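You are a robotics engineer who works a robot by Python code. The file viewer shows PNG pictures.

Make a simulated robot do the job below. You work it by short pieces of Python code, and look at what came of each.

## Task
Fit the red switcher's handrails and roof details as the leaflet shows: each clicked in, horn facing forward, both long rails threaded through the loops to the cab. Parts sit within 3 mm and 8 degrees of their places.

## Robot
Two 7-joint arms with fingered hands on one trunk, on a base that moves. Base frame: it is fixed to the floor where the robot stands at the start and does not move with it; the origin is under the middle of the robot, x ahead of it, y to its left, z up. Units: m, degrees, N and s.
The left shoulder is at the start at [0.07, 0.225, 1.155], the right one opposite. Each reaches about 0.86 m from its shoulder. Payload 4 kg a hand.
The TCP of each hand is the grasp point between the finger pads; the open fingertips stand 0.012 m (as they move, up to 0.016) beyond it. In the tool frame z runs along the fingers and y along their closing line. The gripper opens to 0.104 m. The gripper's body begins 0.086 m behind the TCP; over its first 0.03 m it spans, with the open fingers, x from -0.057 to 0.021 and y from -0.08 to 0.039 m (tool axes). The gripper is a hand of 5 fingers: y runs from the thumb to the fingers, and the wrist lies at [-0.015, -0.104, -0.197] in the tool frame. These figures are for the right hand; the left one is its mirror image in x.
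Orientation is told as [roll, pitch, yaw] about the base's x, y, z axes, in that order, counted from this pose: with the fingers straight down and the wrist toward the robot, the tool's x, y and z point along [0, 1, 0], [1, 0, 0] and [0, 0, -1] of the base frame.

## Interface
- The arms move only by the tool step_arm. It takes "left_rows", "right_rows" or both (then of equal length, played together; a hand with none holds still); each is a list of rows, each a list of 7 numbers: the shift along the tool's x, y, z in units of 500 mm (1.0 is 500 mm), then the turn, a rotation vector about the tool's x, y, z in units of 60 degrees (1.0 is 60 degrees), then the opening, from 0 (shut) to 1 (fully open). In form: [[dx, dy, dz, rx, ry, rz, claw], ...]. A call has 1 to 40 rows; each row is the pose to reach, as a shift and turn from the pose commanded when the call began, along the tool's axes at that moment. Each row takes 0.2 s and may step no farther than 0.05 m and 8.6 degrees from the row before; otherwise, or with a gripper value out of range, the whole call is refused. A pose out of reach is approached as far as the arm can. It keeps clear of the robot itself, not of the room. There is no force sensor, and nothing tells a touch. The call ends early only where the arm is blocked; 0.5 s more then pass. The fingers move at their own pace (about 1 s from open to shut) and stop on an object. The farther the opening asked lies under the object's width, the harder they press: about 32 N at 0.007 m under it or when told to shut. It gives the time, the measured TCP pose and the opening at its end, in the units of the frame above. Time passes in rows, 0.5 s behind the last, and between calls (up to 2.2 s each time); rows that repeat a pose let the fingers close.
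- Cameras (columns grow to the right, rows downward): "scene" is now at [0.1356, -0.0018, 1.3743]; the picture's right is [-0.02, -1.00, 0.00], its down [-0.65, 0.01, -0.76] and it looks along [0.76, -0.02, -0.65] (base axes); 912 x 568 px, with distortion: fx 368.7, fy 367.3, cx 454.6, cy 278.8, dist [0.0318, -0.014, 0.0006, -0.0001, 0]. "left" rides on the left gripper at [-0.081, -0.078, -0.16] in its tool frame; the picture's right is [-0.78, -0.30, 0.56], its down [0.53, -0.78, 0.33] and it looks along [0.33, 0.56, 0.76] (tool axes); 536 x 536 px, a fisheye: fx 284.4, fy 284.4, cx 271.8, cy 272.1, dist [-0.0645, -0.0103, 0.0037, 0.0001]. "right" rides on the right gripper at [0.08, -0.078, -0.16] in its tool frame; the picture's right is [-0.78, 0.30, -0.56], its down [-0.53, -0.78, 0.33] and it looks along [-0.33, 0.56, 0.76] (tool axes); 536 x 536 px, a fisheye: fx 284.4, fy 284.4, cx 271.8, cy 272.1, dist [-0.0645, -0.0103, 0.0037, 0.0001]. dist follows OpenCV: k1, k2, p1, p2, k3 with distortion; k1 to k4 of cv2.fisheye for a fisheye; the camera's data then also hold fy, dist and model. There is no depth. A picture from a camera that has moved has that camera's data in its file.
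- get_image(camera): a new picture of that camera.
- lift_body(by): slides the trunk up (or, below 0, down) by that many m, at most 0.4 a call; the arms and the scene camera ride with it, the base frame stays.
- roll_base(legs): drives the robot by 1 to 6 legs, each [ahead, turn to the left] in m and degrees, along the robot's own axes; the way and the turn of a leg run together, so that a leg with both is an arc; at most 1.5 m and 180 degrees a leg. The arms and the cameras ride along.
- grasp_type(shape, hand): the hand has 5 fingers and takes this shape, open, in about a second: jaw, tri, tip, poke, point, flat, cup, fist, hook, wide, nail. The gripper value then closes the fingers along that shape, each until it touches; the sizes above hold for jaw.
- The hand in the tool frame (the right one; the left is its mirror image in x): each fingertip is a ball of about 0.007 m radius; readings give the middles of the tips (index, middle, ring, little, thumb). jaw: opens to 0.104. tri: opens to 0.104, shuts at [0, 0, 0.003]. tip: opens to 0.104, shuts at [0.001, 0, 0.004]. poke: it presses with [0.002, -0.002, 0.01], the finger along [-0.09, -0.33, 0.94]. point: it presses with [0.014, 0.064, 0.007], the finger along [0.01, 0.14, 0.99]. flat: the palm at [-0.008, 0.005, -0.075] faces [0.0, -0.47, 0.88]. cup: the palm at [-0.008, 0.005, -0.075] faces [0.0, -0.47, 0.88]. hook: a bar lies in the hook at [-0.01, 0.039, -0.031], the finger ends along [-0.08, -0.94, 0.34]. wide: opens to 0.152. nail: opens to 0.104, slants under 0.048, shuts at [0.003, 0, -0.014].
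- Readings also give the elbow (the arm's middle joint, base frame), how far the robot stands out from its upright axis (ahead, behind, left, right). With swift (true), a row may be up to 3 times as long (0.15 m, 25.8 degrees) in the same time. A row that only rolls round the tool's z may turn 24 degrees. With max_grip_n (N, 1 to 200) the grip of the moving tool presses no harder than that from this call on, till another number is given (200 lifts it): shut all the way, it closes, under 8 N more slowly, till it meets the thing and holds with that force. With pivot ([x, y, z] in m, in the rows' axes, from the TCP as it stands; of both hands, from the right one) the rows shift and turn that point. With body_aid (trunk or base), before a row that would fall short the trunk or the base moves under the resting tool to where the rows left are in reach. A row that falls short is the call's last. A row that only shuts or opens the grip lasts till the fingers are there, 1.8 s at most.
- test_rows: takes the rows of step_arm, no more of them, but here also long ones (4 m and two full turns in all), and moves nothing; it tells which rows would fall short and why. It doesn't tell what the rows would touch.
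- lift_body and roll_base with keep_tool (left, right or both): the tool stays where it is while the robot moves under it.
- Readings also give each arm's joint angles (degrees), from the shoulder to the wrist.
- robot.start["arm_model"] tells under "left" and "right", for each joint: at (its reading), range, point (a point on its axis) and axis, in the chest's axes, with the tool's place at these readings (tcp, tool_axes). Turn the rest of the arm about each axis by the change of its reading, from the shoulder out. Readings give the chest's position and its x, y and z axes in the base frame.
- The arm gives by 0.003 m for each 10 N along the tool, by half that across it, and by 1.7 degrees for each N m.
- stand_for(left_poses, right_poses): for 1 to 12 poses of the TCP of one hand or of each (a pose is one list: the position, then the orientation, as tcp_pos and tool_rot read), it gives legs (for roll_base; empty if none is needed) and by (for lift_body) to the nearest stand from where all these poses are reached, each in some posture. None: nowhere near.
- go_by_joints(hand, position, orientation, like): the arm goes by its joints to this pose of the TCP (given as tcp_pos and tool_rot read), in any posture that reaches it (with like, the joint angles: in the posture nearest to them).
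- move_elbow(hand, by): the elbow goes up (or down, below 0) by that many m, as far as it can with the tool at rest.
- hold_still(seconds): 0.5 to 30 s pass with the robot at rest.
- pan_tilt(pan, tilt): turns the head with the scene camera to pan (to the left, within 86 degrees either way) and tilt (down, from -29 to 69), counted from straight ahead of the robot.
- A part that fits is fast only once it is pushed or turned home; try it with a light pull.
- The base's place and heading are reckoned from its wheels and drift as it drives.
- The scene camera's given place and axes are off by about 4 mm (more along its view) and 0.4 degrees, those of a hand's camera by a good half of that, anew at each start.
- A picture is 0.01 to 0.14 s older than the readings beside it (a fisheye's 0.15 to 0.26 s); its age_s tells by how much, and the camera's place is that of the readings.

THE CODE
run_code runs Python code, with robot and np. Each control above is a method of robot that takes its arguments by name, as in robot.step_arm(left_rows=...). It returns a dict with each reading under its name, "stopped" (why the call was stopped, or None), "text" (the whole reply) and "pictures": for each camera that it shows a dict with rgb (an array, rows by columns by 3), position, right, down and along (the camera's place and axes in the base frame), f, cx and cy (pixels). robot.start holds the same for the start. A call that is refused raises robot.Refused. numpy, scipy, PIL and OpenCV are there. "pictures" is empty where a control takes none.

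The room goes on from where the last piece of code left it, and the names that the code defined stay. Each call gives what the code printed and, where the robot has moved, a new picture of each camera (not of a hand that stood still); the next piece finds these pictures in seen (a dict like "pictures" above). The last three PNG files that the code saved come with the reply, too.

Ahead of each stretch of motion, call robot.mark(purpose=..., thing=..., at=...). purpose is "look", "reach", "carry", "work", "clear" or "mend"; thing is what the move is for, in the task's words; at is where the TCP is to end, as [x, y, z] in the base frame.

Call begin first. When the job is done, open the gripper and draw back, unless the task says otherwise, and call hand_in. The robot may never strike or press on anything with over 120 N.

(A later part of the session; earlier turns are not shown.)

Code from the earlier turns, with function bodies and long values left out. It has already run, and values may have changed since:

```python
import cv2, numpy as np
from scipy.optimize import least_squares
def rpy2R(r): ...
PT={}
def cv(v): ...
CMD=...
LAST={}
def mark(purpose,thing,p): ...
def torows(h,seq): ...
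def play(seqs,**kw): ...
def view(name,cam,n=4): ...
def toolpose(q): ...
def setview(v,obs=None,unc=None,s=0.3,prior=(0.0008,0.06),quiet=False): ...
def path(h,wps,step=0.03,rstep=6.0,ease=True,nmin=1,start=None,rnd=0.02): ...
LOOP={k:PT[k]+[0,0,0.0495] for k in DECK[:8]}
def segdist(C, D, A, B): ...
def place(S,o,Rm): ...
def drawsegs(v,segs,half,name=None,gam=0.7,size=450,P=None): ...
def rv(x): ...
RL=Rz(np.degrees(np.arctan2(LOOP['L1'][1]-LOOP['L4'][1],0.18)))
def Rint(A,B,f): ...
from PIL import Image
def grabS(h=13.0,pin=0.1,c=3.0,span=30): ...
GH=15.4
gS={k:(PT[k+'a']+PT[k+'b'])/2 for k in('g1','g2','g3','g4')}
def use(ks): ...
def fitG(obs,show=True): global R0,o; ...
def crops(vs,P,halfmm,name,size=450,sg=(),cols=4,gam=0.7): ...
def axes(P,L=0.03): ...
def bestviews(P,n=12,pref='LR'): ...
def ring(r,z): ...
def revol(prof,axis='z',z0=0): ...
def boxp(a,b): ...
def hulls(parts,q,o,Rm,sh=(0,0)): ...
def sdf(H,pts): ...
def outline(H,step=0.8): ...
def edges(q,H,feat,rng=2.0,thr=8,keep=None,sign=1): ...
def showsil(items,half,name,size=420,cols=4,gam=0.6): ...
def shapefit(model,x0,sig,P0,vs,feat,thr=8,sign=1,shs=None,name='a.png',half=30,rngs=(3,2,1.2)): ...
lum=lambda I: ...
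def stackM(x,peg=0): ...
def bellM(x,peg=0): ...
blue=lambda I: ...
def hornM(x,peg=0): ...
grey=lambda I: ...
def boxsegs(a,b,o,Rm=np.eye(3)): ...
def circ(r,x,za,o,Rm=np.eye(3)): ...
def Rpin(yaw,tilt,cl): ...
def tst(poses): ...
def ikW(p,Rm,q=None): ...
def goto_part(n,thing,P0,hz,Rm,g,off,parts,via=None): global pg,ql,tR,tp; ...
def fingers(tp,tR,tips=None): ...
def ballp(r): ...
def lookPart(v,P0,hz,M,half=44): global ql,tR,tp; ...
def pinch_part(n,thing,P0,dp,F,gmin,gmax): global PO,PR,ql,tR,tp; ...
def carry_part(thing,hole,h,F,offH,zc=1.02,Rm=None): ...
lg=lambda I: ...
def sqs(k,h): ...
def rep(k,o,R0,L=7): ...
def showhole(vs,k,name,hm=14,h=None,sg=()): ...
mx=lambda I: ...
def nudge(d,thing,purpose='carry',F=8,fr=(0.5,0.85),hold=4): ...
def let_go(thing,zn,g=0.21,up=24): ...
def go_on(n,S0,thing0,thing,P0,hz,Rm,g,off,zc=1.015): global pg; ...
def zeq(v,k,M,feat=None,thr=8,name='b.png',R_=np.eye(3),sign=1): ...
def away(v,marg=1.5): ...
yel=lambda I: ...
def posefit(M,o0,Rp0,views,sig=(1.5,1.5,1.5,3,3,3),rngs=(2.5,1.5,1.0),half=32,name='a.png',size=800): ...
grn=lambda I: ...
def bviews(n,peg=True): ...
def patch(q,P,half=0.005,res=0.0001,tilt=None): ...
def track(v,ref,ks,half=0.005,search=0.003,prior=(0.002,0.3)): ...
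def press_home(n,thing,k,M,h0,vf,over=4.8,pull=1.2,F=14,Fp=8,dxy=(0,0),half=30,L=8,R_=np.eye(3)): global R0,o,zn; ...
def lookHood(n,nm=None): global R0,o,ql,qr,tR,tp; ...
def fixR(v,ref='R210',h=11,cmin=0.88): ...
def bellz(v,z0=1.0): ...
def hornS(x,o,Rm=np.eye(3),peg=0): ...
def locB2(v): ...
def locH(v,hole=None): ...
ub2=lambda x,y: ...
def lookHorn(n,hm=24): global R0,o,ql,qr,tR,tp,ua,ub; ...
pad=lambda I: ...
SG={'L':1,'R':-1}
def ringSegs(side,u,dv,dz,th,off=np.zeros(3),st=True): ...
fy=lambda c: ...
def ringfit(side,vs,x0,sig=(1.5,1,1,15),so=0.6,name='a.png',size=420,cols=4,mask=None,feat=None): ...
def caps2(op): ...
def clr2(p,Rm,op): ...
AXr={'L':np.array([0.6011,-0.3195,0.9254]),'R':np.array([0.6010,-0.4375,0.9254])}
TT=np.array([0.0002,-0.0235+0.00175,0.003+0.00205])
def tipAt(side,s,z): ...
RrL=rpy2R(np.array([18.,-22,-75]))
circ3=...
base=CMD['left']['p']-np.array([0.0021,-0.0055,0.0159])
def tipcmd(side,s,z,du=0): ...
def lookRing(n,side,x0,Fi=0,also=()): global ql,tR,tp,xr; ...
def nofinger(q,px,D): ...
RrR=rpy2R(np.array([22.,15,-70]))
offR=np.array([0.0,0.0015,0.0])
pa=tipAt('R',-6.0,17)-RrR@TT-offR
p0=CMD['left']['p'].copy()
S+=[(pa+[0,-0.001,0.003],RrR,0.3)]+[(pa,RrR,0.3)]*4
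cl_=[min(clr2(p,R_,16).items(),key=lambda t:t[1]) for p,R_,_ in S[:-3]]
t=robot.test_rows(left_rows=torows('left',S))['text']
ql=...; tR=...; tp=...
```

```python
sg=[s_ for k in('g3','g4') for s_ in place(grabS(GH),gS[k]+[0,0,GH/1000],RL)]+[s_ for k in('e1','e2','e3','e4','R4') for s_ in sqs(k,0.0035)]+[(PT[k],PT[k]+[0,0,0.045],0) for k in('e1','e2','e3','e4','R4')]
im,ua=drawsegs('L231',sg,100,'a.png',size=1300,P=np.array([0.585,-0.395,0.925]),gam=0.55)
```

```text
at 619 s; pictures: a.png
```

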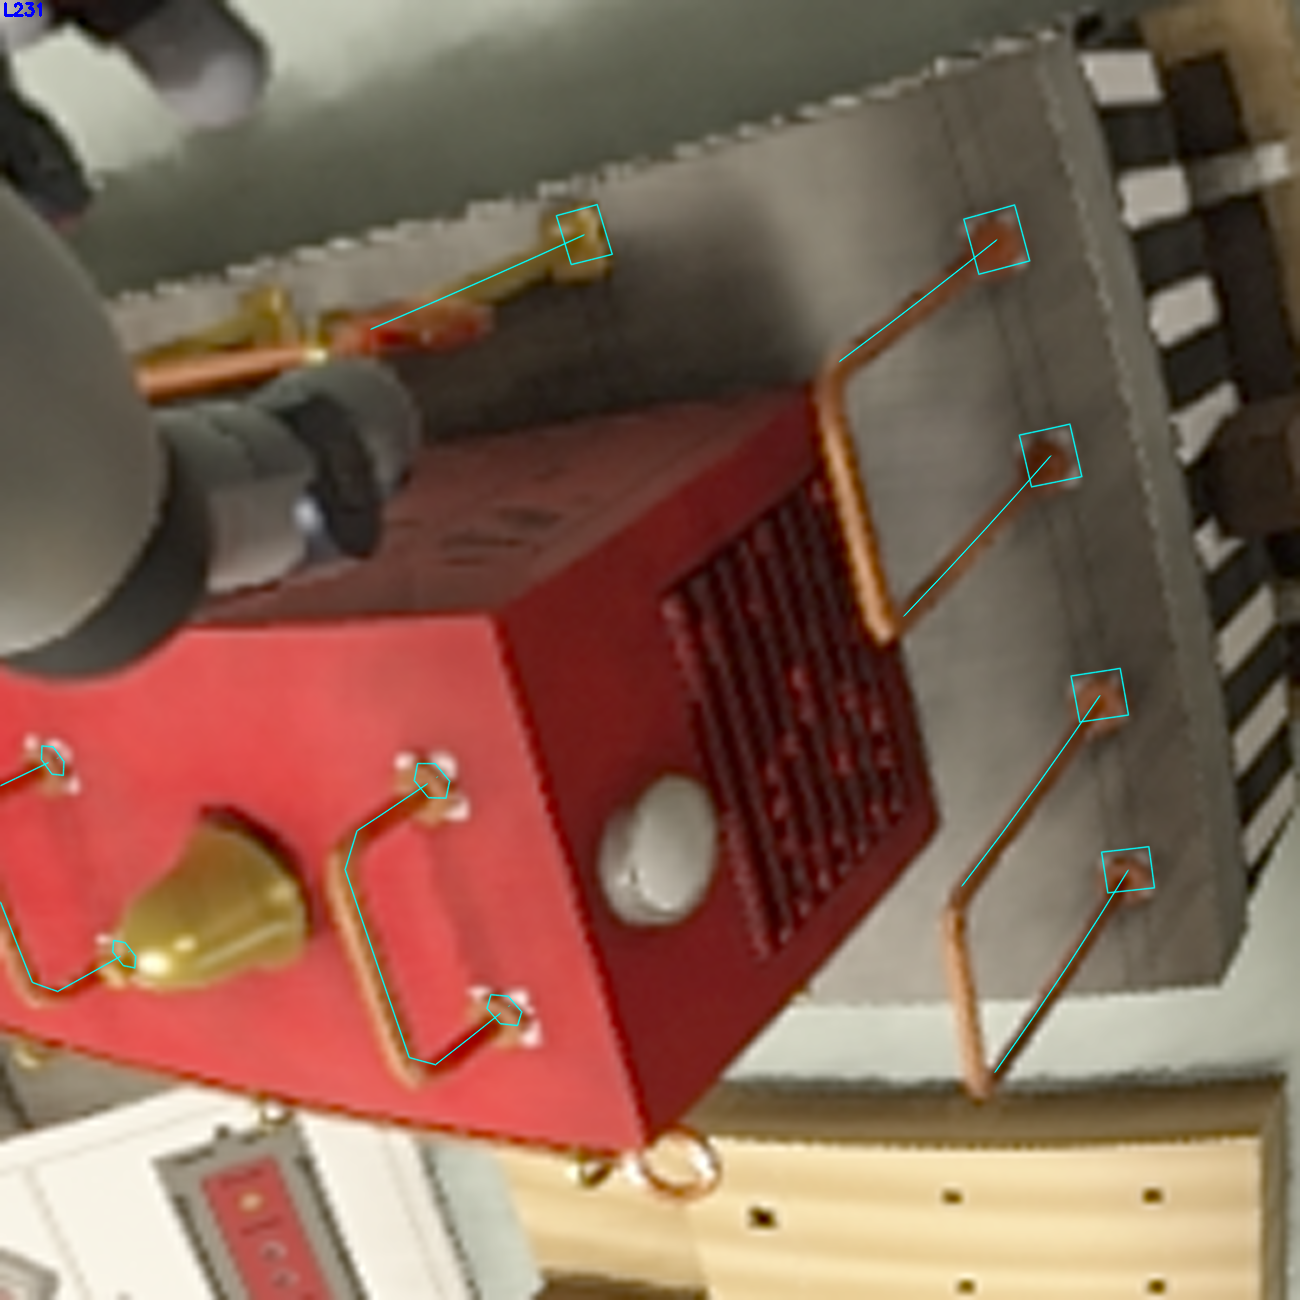

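```python
setview('L231',{'g4b':(430,789),'g4a':(505,1018),'g3b':(52,767),'e4':(997,245),'e3':(1050,462),'e2':(1100,705),'e1':(1128,878),'R4':(579,243)},ua,s=0.35,prior=(0.002,0.2));ql=cv('L231');tp,tR=toolpose(ql)
F=fingers(tp,tR);rel=F[1]-AXr['R'];print('tool-cmd',((tp-CMD['left']['p'])*1000).round(1),'tip',(rel*1000).round(1))
rel=rel+np.array([-0.0004,-0.0002,-0.0003]);base=CMD['left']['p']-rel
S=[(tipcmd('R',s,z),RrR,0.3) for s,z in((-7.2,14.5),(-7.2,11.5),(-5,11),(-2.3,11.2),(1.3,11.1),(4.6,10.4),(6.4,9.9),(6.8,9.7),(6.8,9.7),(6.8,9.7),(6.8,9.7))]
cl_=[min(clr2(p+(tp-CMD['left']['p']),R_,16).items(),key=lambda t:t[1]) for p,R_,_ in S[:-3]];print(cl_)
if min(c[1] for c in cl_)>2:
    mark('work','long rail',S[-1][0]);play({'left':S});view('R232','right',8);fixR('R232');u_=lookRing(232,'R',[602.0,0,-1.3,0],Fi=1,also=('R232',))
```

```text
L231 n 8 rms 0.15 [0.07 0.01 0.08] [ 0.4 -0.4 -1.6]
tool-cmd [0.3 1.9 0.3] tip [ 0.5  6.1 17.7]
[('loop', 6.2), ('loop', 4.3), ('loop', 3.3), ('loop', 3.0), ('loop', 3.0), ('loop', 3.4), ('loop', 3.8), ('loop', 3.9)]
left cmd [ 606.5 -467.3  933.5] [ 22.  15. -70.] err [0.2 2.1 0.3] [ 0.16  0.16 -0.07] w 0.0326 t 621.3
R232 n 11 mean shift [ 0.16 -0.06] rms 0.18
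tool-cmd [1.9 2.5 1.7] tip [ 2.  -6.  11.4]
at 621 s; pictures: scene, left, a.png
```

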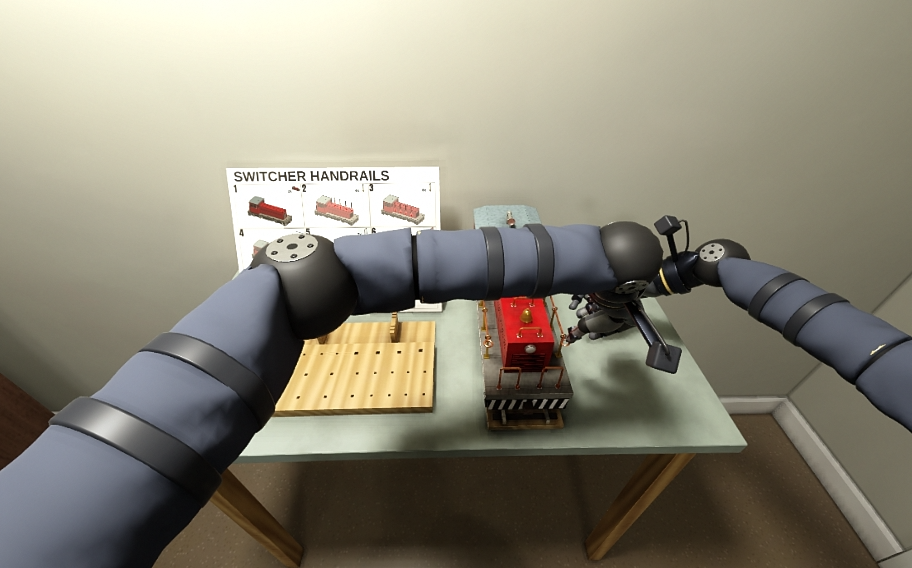

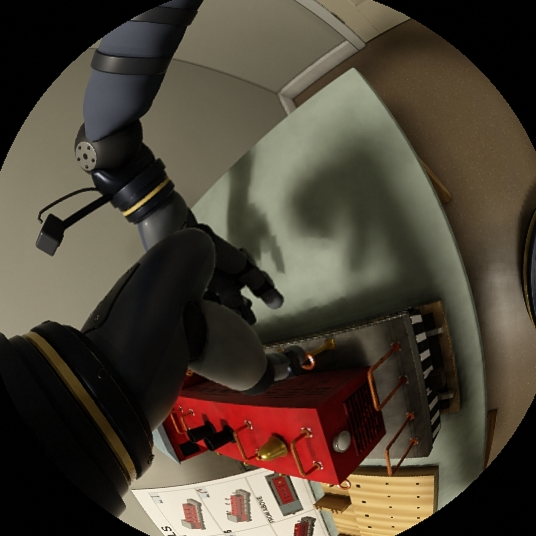

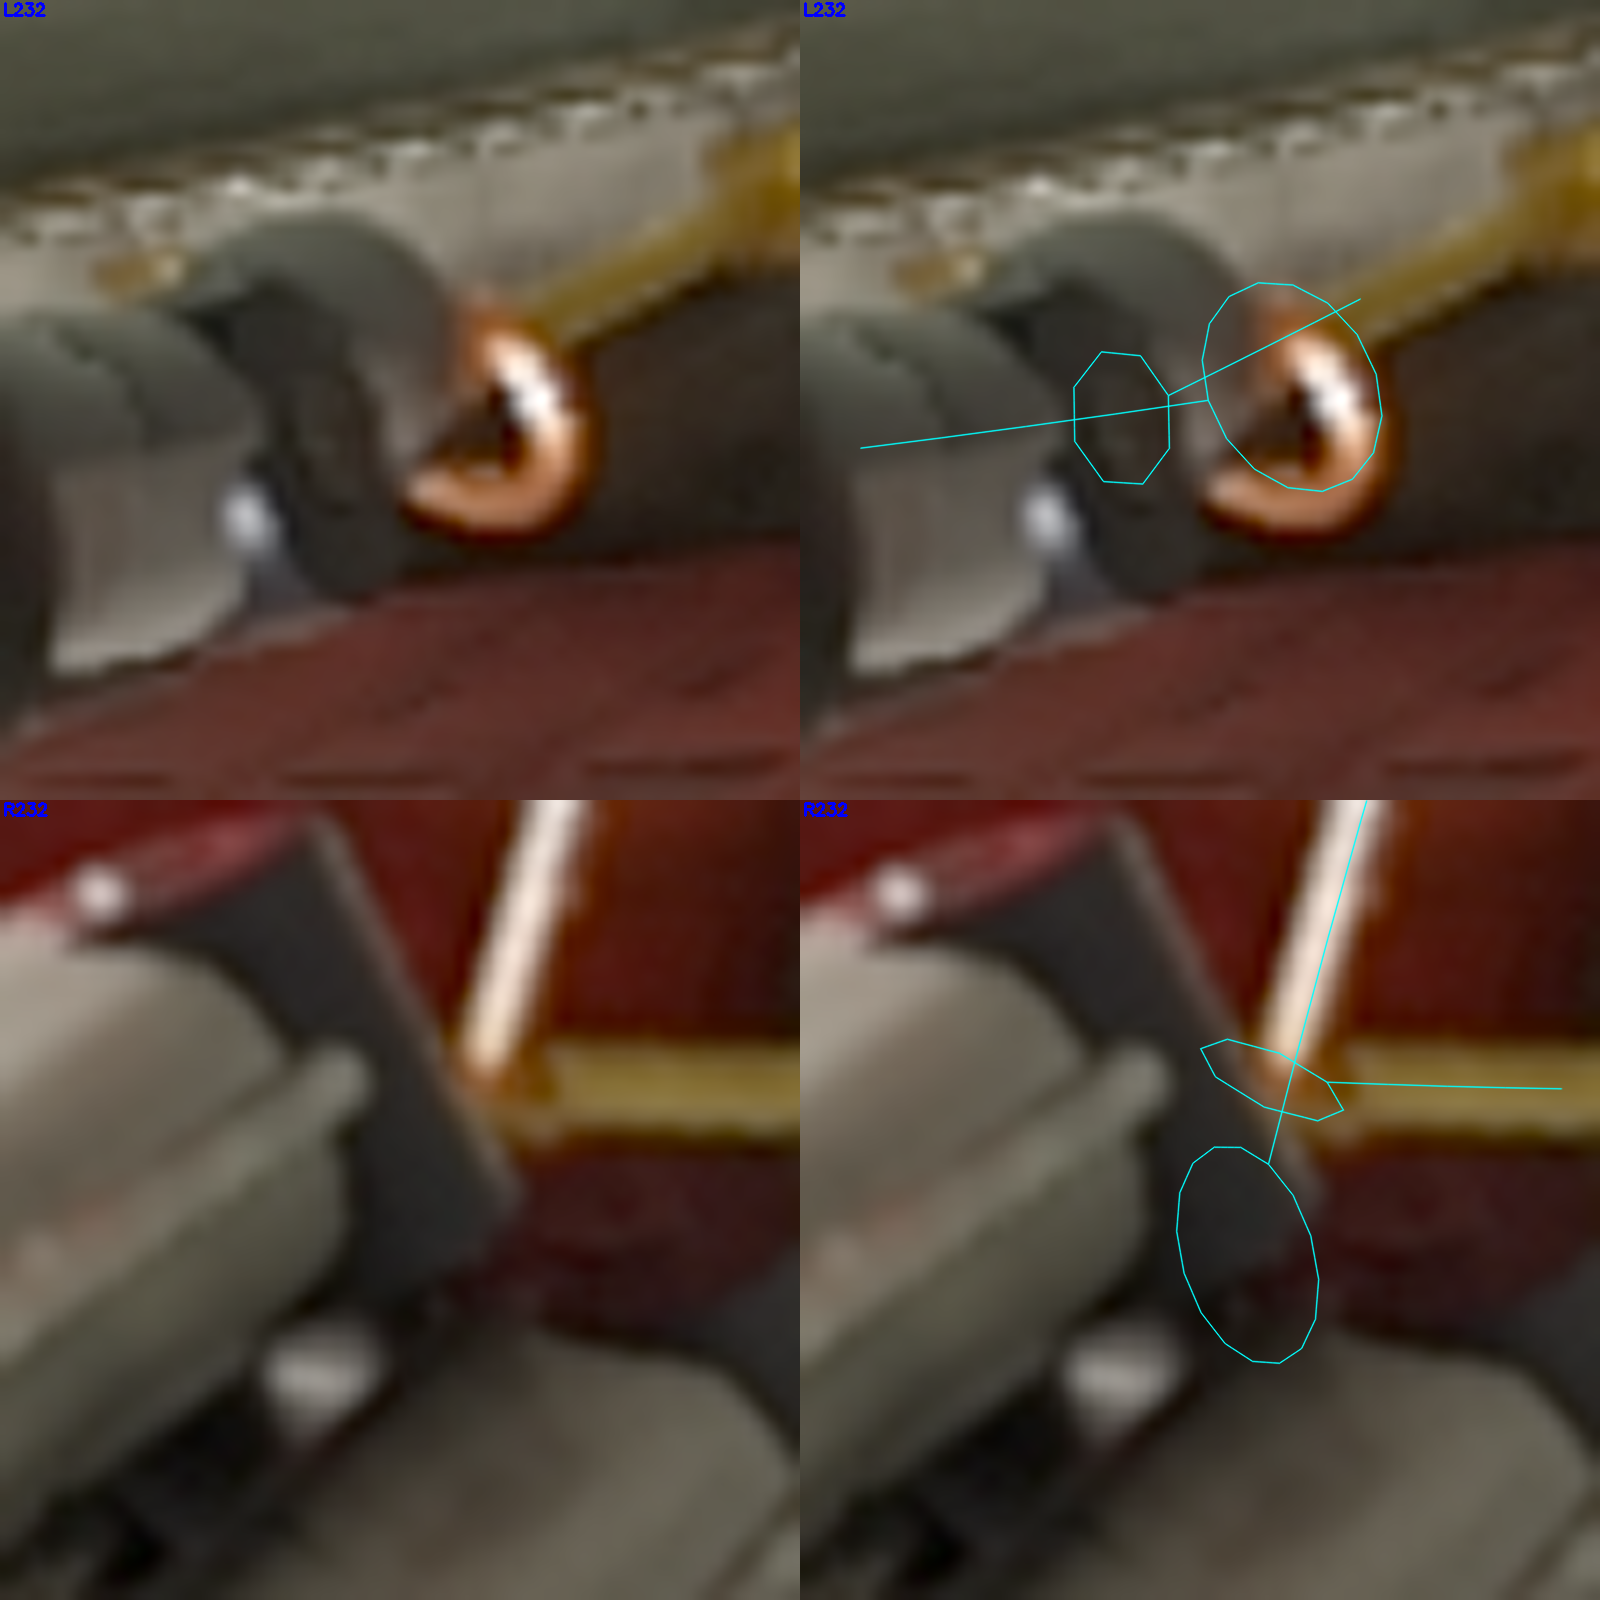

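```python
track('L232','L231',['g4a','g4b','g3b','e1','e2','e3','e4'],half=0.005,search=0.004,prior=(0.002,0.2));ql=cv('L232');tp,tR=toolpose(ql);print('tool-cmd',((tp-CMD['left']['p'])*1000).round(1),'tip',((fingers(tp,tR)[1]-AXr['R'])*1000).round(1))
fl=lambda c:np.log(c[:,:1]+10)-np.log(c[:,2:]+10)
xR2=ringfit('R',['L232'],[602.0,0,-1.3,0],sig=(0.7,1.0,0.4,25),so=0.25,name='b.png',size=800,cols=1,mask=nofinger,feat=lambda c:np.c_[fl(c)*60,np.sqrt(c[:,:1].clip(0))*5])
ims=[drawsegs('L232',ringSegs('R',xR2[0],xR2[1],xR2[2],th,st=False),20,size=520,P=AXr['R'],gam=0.55)[0] for th in(-12,0,12)];Image.fromarray(np.hstack(ims)).save('a.png')
```

```text
g4a 0.91 [2.4 2.1]; g4b 0.92 [2.4 1.8]; g3b 0.85 [3.1 1.8]; e1 0.88 [1.8 1.9]; e2 0.86 [1.8 1.8]; e3 0.89 [1.6 1.6]; e4 0.67 [1.8 1.5]; L232 n 6 rms 0.05 [ 0.02  0.03 -0.07] [-1. -1. -1.]
tool-cmd [0.8 1.5 0.6] tip [ 0.9 -7.  10.3]
R u,dv,dz,theta [602.62   0.19  -1.16  15.24] [0.47]
at 621 s; pictures: b.png, a.png
```

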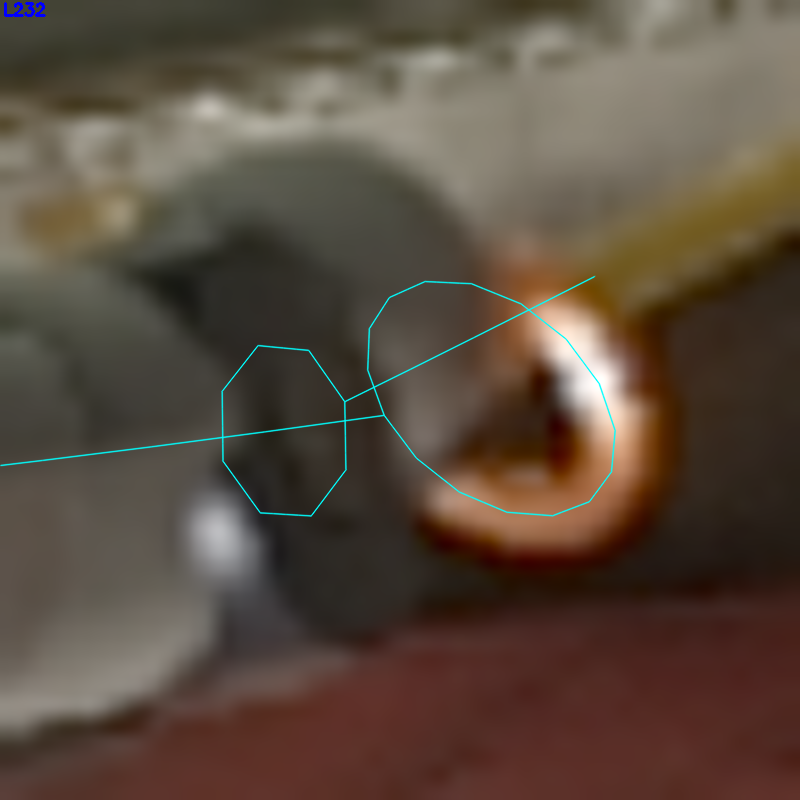

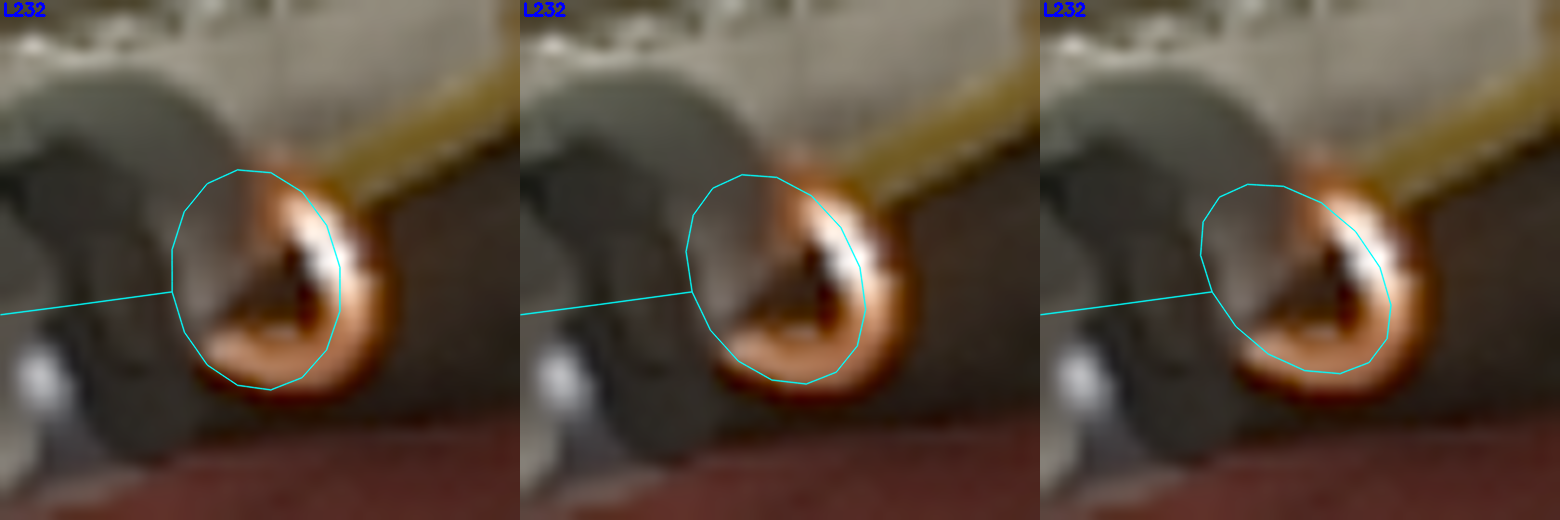

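```python
S=[(tipcmd('R',6.8,z),RrR,0.3) for z in(9.1,8.7,8.7,8.7,8.7)];mark('work','long rail',S[-1][0]);play({'left':S});view('L233','left',6)
S=[(tipcmd('R',s,z,du),RrR,0.3) for s,z,du in((6.8,9.7,0),(6.8,12.5,0),(6,20,0),(4,33,-1),(1,45,-2),(0,48,-2),(0,48,-2),(0,48,-2),(0,48,-2))]
print([min(clr2(p,R_,16).items(),key=lambda t:t[1]) for p,R_,_ in S[:-3]])
mark('clear','long rail',S[-1][0]);play({'left':S});view('R234','right',8);fixR('R234');u_=lookRing(234,'R',[602.0,0,-1.3,0],Fi=1,also=('R234',))
```

```text
left cmd [ 606.5 -467.3  932.5] [ 22.  15. -70.] err [0.6 0.5 0.4] [ 0.16  0.16 -0.07] w 0.0326 t 622.4
[('loop', 4.9), ('loop', 6.3), ('loop', 10.9), ('loop', 21.7), ('hood', 26.3), ('hood', 27.3)]
left cmd [ 604.5 -460.5  971.8] [ 22.  15. -70.] err [0.1 1.3 0.1] [ 0.16  0.16 -0.07] w 0.0326 t 624.3
R234 n 11 mean shift [ 0.08 -0.13] rms 0.18
tool-cmd [ 0.8  2.6 -0.5] tip [-1.2  0.9 47.5]
at 624 s; pictures: scene, left, a.png
```

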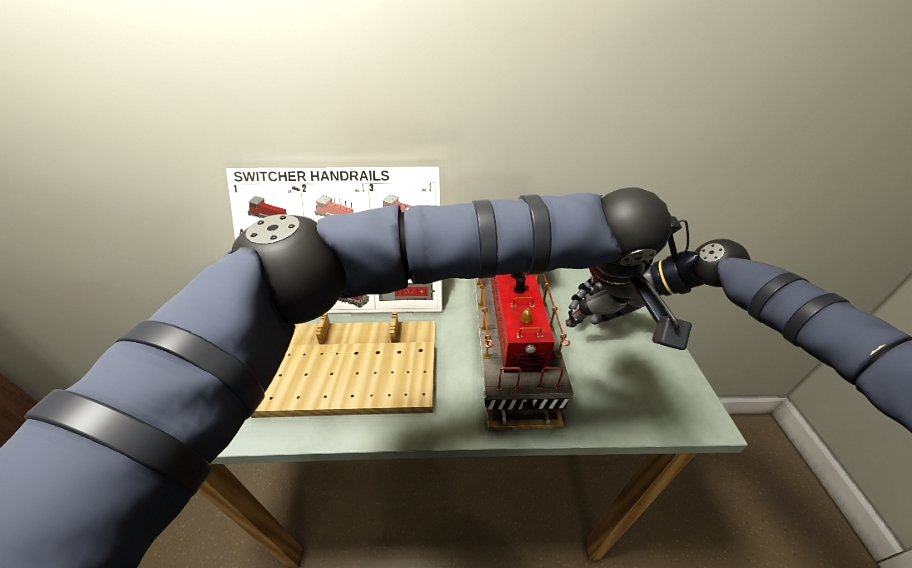

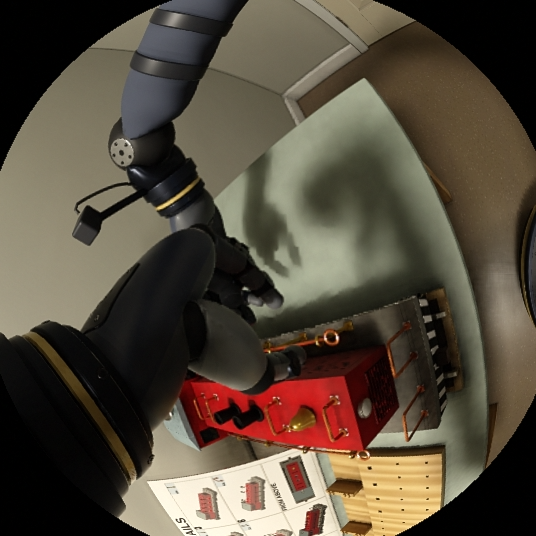

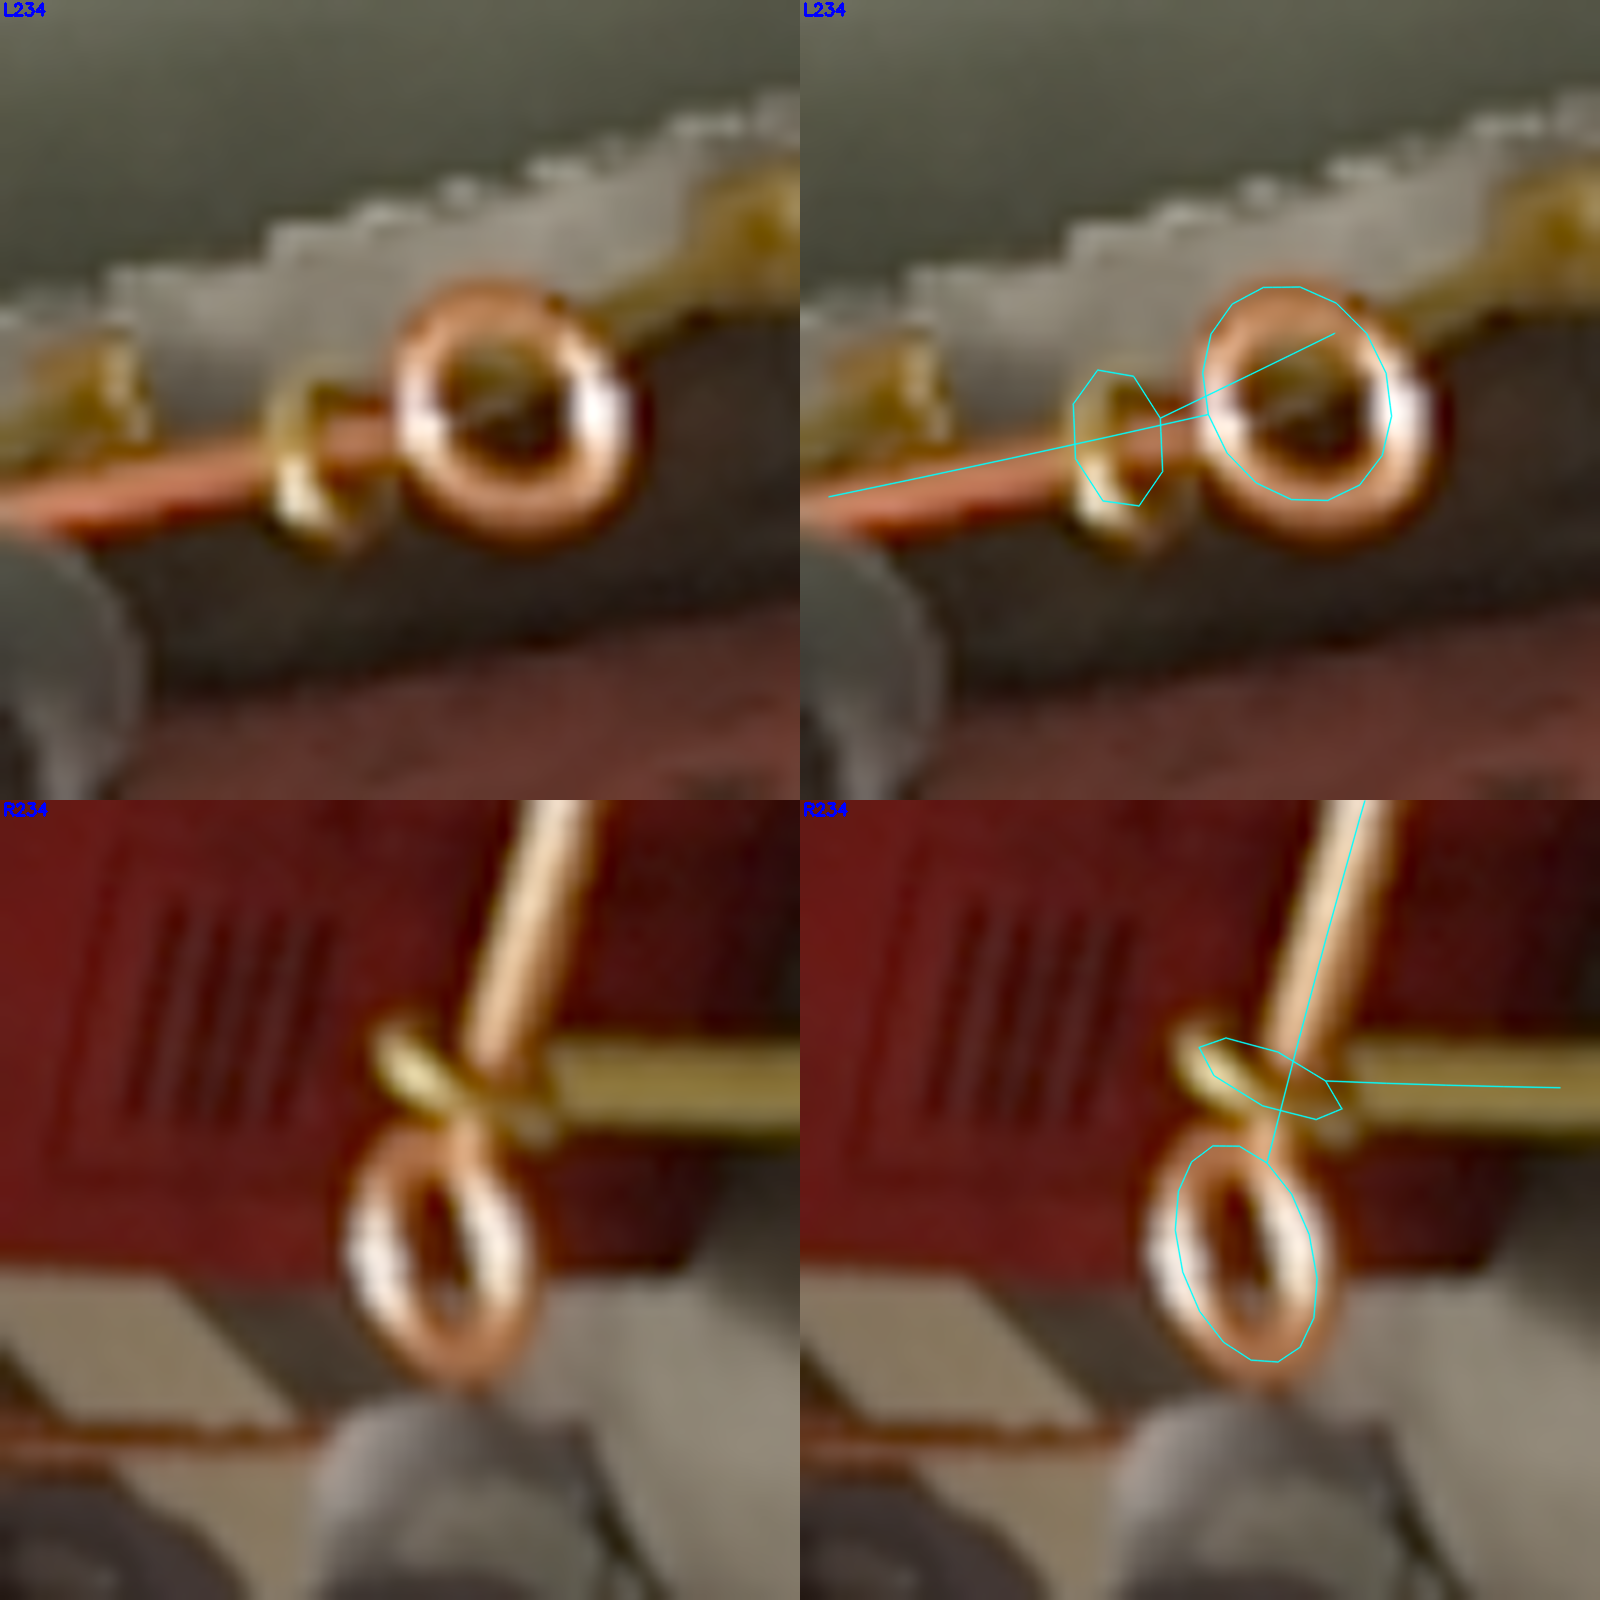

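```python
track('L234','L231',['g4a','g4b','g3b','e1','e2','e3','e4'],half=0.005,search=0.004,prior=(0.002,0.2));ql=cv('L234');tp,tR=toolpose(ql)
fe=lambda c:np.c_[np.sqrt(c.clip(0))]
for vs in(['R234'],['L234']): xR2=ringfit('R',vs,[602.0,0,-1.3,0],sig=(0.7,0.7,0.5,20),so=0.8,name='t.png',size=400,cols=1,feat=fe)
xR2=ringfit('R',['L234','R234'],[602.0,0,-1.3,0],sig=(1,0.7,0.5,20),so=0.5,name='a.png',size=600,cols=2,feat=fe)
xL2=ringfit('L',['L230','L234'],[602.0,0,-1.3,0],sig=(1,0.7,0.5,20),so=0.7,name='b.png',size=600,cols=2,feat=fe)
ims=[]
for v,side in(('R234','R'),('R227','R'),('L227','L'),('L226','L')):
    P=np.array([0.8297,LOOP[side+'1'][1],0.9254]);sg=[(P+[0,-0.003,0],P+[0,0.003,0],0),(P+[0,0,-0.004],P+[0,0,0.004],0)];q=cv(v);ims.append(drawsegs(v,sg,int(0.022/np.linalg.norm(P-q['position'])*q['f']),size=420,P=P-[0.01,0,0],gam=0.45)[0])
Image.fromarray(np.hstack(ims)).save('c.png')
```

```text
g4a 0.94 [-0.9  0.7]; g4b 0.91 [-0.9  0.8]; g3b 0.86 [-1.4  0.8]; e1 0.89 [-0.7  0.8]; e2 0.81 [-0.5  0.9]; e3 0.84 [-0.5  1.1]; e4 0.69 [-0.4  1.2]; L234 n 6 rms 0.05 [ 0.04 -0.06 -0.  ] [-0.  -1.1  0.8]
R u,dv,dz,theta [602.59  -0.03  -0.9    6.33] [0.66]
R u,dv,dz,theta [602.37  -0.33  -1.38  14.31] [0.61]
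R u,dv,dz,theta [602.44  -0.11  -1.14   6.96] [0.6, 0.66]
L u,dv,dz,theta [600.23   0.47  -1.45   3.27] [0.5, 0.59]
at 624 s; pictures: a.png, b.png, c.png
```

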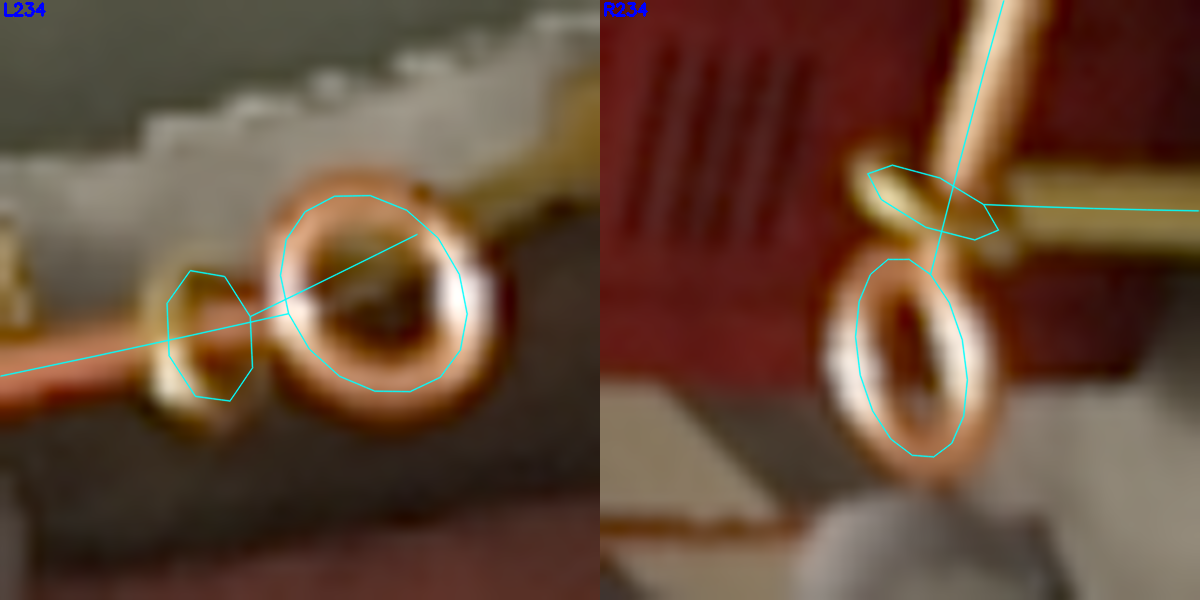

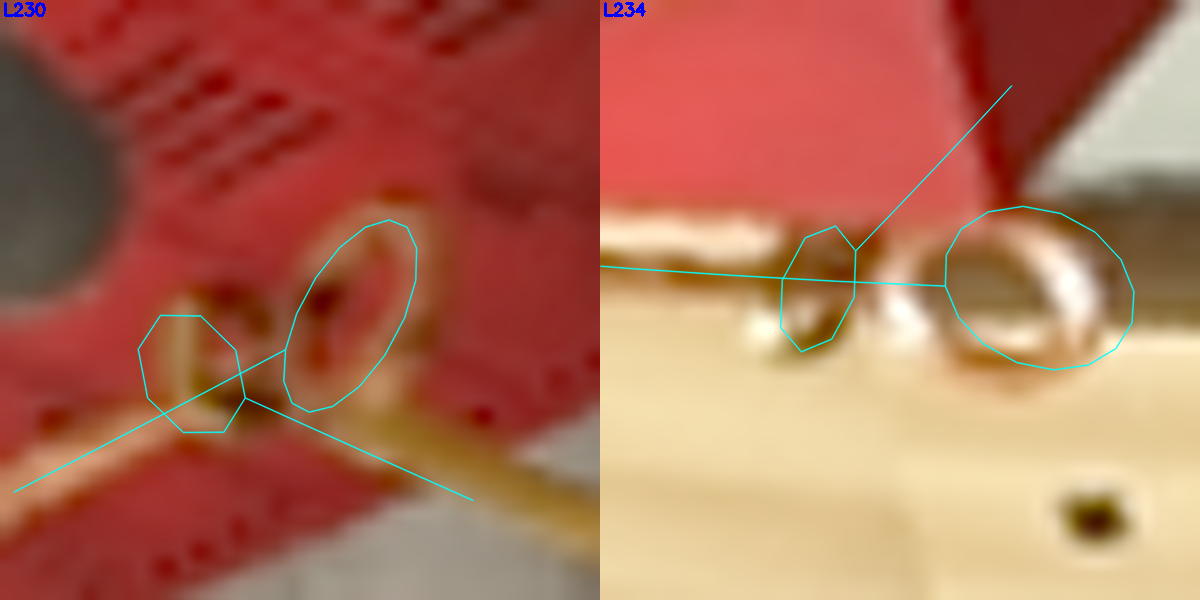

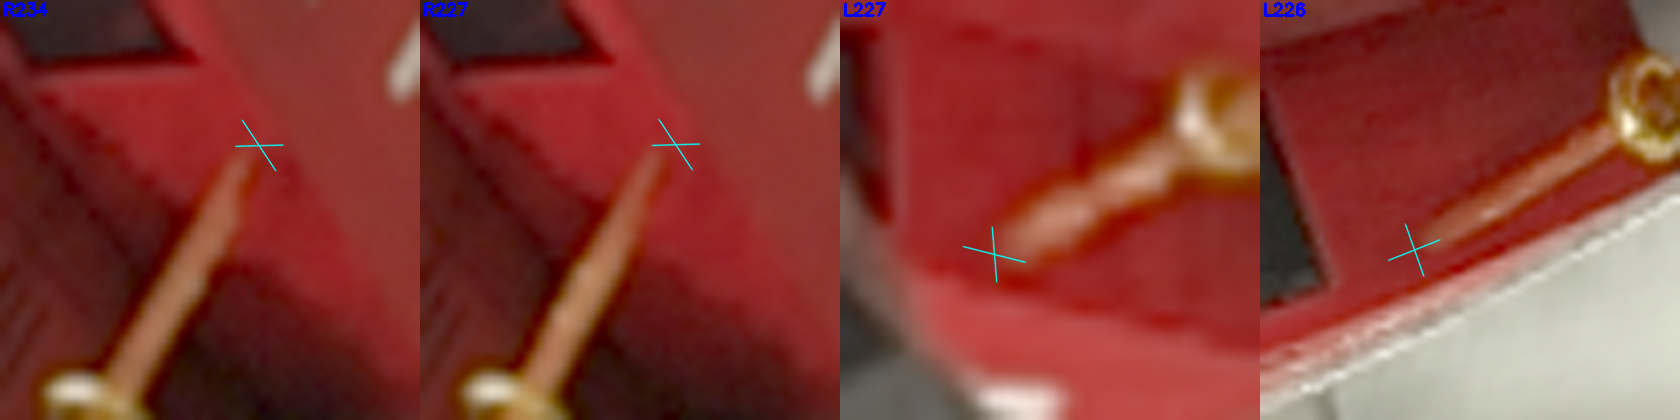

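```python
def torusM(R_=6.2,r=1.45,n=20):
    t=np.linspace(0,2*np.pi,n+1);C=np.c_[R_*np.cos(t),R_*np.sin(t),0*t];B=ballp(r)[::2];return [np.r_[a+B,b+B] for a,b in zip(C,C[1:])]
def ringedge(side,vs,feats,th0=0,name='a.png',keeps=None,u0=602.3,fixR_=None):
    qs=[cv(v) for v in vs];x=np.r_[th0,6.2,1.45,np.zeros(2*len(vs))];xi=x.copy();sg=np.r_[30,0.3,0.3,np.full(2*len(vs),2.0)];c=np.r_[u0/1000,AXr[side][1:]]
    HH_=lambda x:[hulls(torusM(x[1],x[2]),q,c,rv([SG[side]*x[0],0,0]),x[3+2*i:5+2*i]) for i,q in enumerate(qs)]
    for rng in(2,1.3,1.0):
        Es=[edges(q,H,f,rng,4,keep=(keeps[i] if keeps else None)) for i,(q,H,f) in enumerate(zip(qs,HH_(x),feats))]
        def f_(y):
            z=xi+(y-10)*sg;e=np.concatenate([sdf(H,E)/0.4 for H,E in zip(HH_(z),Es)]);return np.r_[np.sign(e)*np.sqrt(np.log1p(e*e))*0.8,y-10]
        r_=least_squares(f_,(x-xi)/sg+10,diff_step=3e-3,max_nfev=10);x=xi+(r_.x-10)*sg
    print(side,vs,'theta,R,r',x[:3].round(2),'sd',(np.sqrt(np.diag(np.linalg.inv(r_.jac.T@r_.jac)))*sg)[0].round(1),'shift',x[3:].round(1));showsil(list(zip(vs,HH_(x),Es)),18,name,size=700,cols=len(vs),gam=0.5);return x
fR=lambda I:-150*np.log(np.minimum(I[...,1],110)+15)/4;fL=lambda I:-60*np.log((I[...,0]+10)/(I[...,2]+10))-20*np.log(np.minimum(I[...,0],150)+10)
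_=ringedge('R',['R234'],[fR],5,'t.png');_=ringedge('R',['L234'],[fL],5,'t.png');_=ringedge('R',['L234','R234'],[fL,fR],5,'a.png')
_=ringedge('L',['L230'],[lambda I:-80*np.log(I[...,1]+15)],0,'b.png')
```

```text
R ['R234'] theta,R,r [3.61 5.68 1.57] sd 1.6 shift [-0.8 -0. ]
R ['L234'] theta,R,r [7.52 5.75 2.26] sd 1.8 shift [0.1 0.4]
R ['L234', 'R234'] theta,R,r [7.66 5.99 1.98] sd 1.0 shift [ 0.2  0.5 -1.1 -1.2]
L ['L230'] theta,R,r [-3.03  5.97  1.16] sd 1.3 shift [-0.9  1.4]
at 624 s; pictures: t.png, a.png, b.png
```

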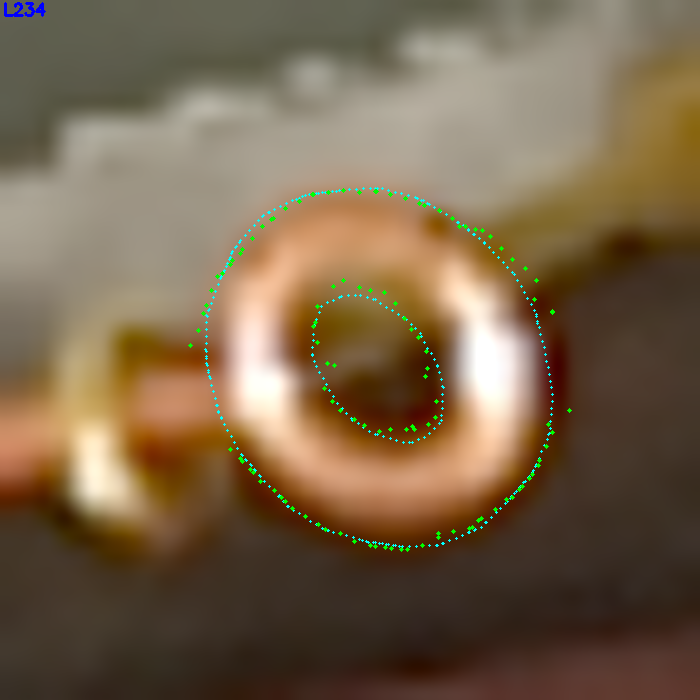

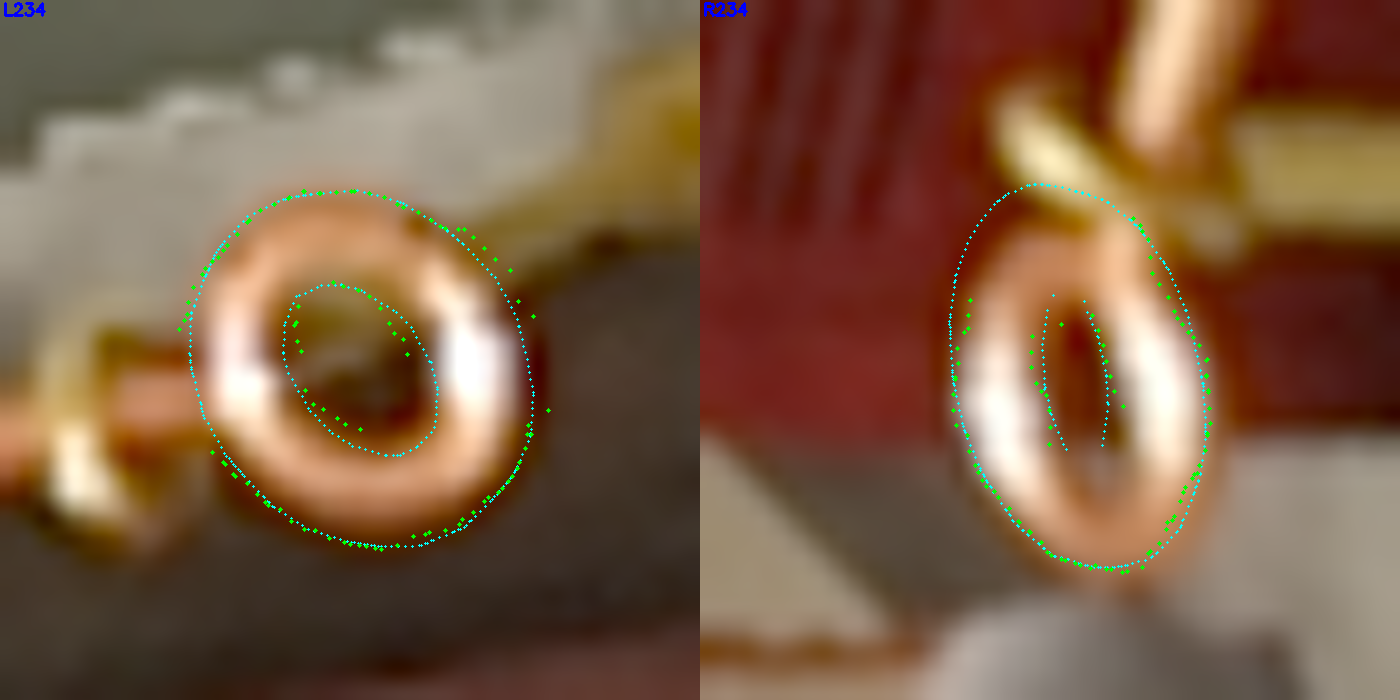

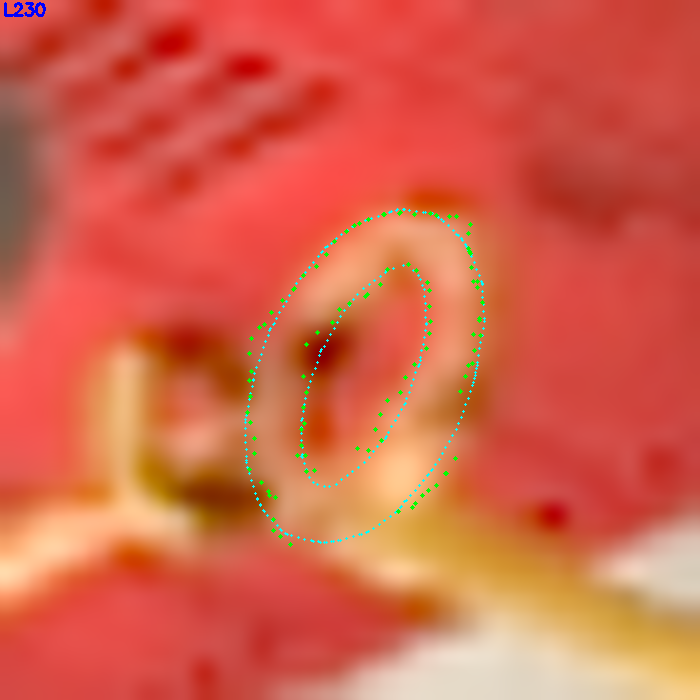

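```python
S=[(tipcmd('R',s,z,du),RrR,0.3) for s,z,du in((1.5,42,-1.5),(4.5,28,-0.7),(6.4,16,0),(6.8,11.5,0),(6.8,9.5,0),(6.8,8.5,0),(6.8,8.0,0),(6.8,8.0,0),(6.8,8.0,0))];mark('work','long rail',S[-1][0]);play({'left':S});view('L235','left',6)
S=[(tipcmd('R',s,z,du),RrR,0.3) for s,z,du in((6.8,9.0,0),(6.8,12,0),(6,20,0),(4,33,-1),(1,45,-2),(0,48,-2),(0,48,-2),(0,48,-2),(0,48,-2))]
mark('clear','long rail',S[-1][0]);play({'left':S});view('R236','right',8);fixR('R236');view('L236','left',8);track('L236','L234',['g4a','g4b','g3b','e1','e2','e3','e4'],half=0.005,search=0.004,prior=(0.002,0.2))
for vs in(['R236'],['L236']): xR2=ringfit('R',vs,[602.0,0,-1.3,0],sig=(0.7,0.7,0.5,20),so=0.8,name='t.png',size=400,cols=1,feat=fe)
_=ringedge('R',['R236'],[fR],0,'t.png');_=ringedge('R',['L236'],[fL],0,'t.png')
_=crops(['L234','R234','L236','R236'],AXr['R']+[0.004,0,0],16,'a.png',size=560,sg=ringSegs('R',602.4,0,-1.2,0),cols=2,gam=0.55)
```

```text
left cmd [ 606.5 -467.3  931.8] [ 22.  15. -70.] err [-1.7  1.  -0.1] [ 0.16  0.16 -0.07] w 0.0326 t 626.2
left cmd [ 604.5 -460.5  971.8] [ 22.  15. -70.] err [-0.8  1.2  0.1] [ 0.16  0.16 -0.07] w 0.0326 t 628.3
R236 n 12 mean shift [ 0.1  -0.06] rms 0.31
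g4a 0.97 [0.6 1.5]; g4b 0.97 [0.6 1.4]; g3b 0.89 [0.7 1.7]; e1 0.92 [0.5 1.3]; e2 0.92 [0.4 1.3]; e3 0.87 [0.5 1.4]; e4 0.68 [0.6 1.5]; L236 n 6 rms 0.06 [0.07 0.01 0.07] [-0.5 -1.2 -0.2]
R u,dv,dz,theta [602.39  -0.17  -1.12  -2.82] [0.65]
R u,dv,dz,theta [602.03   0.29  -1.76   3.26] [0.6]
R ['R236'] theta,R,r [-8.16  5.81  1.53] sd 1.6 shift [-0.4  0.4]
R ['L236'] theta,R,r [8.52 5.89 2.41] sd 2.0 shift [0.1 0.5]
at 628 s; pictures: scene, t.png, a.png
```

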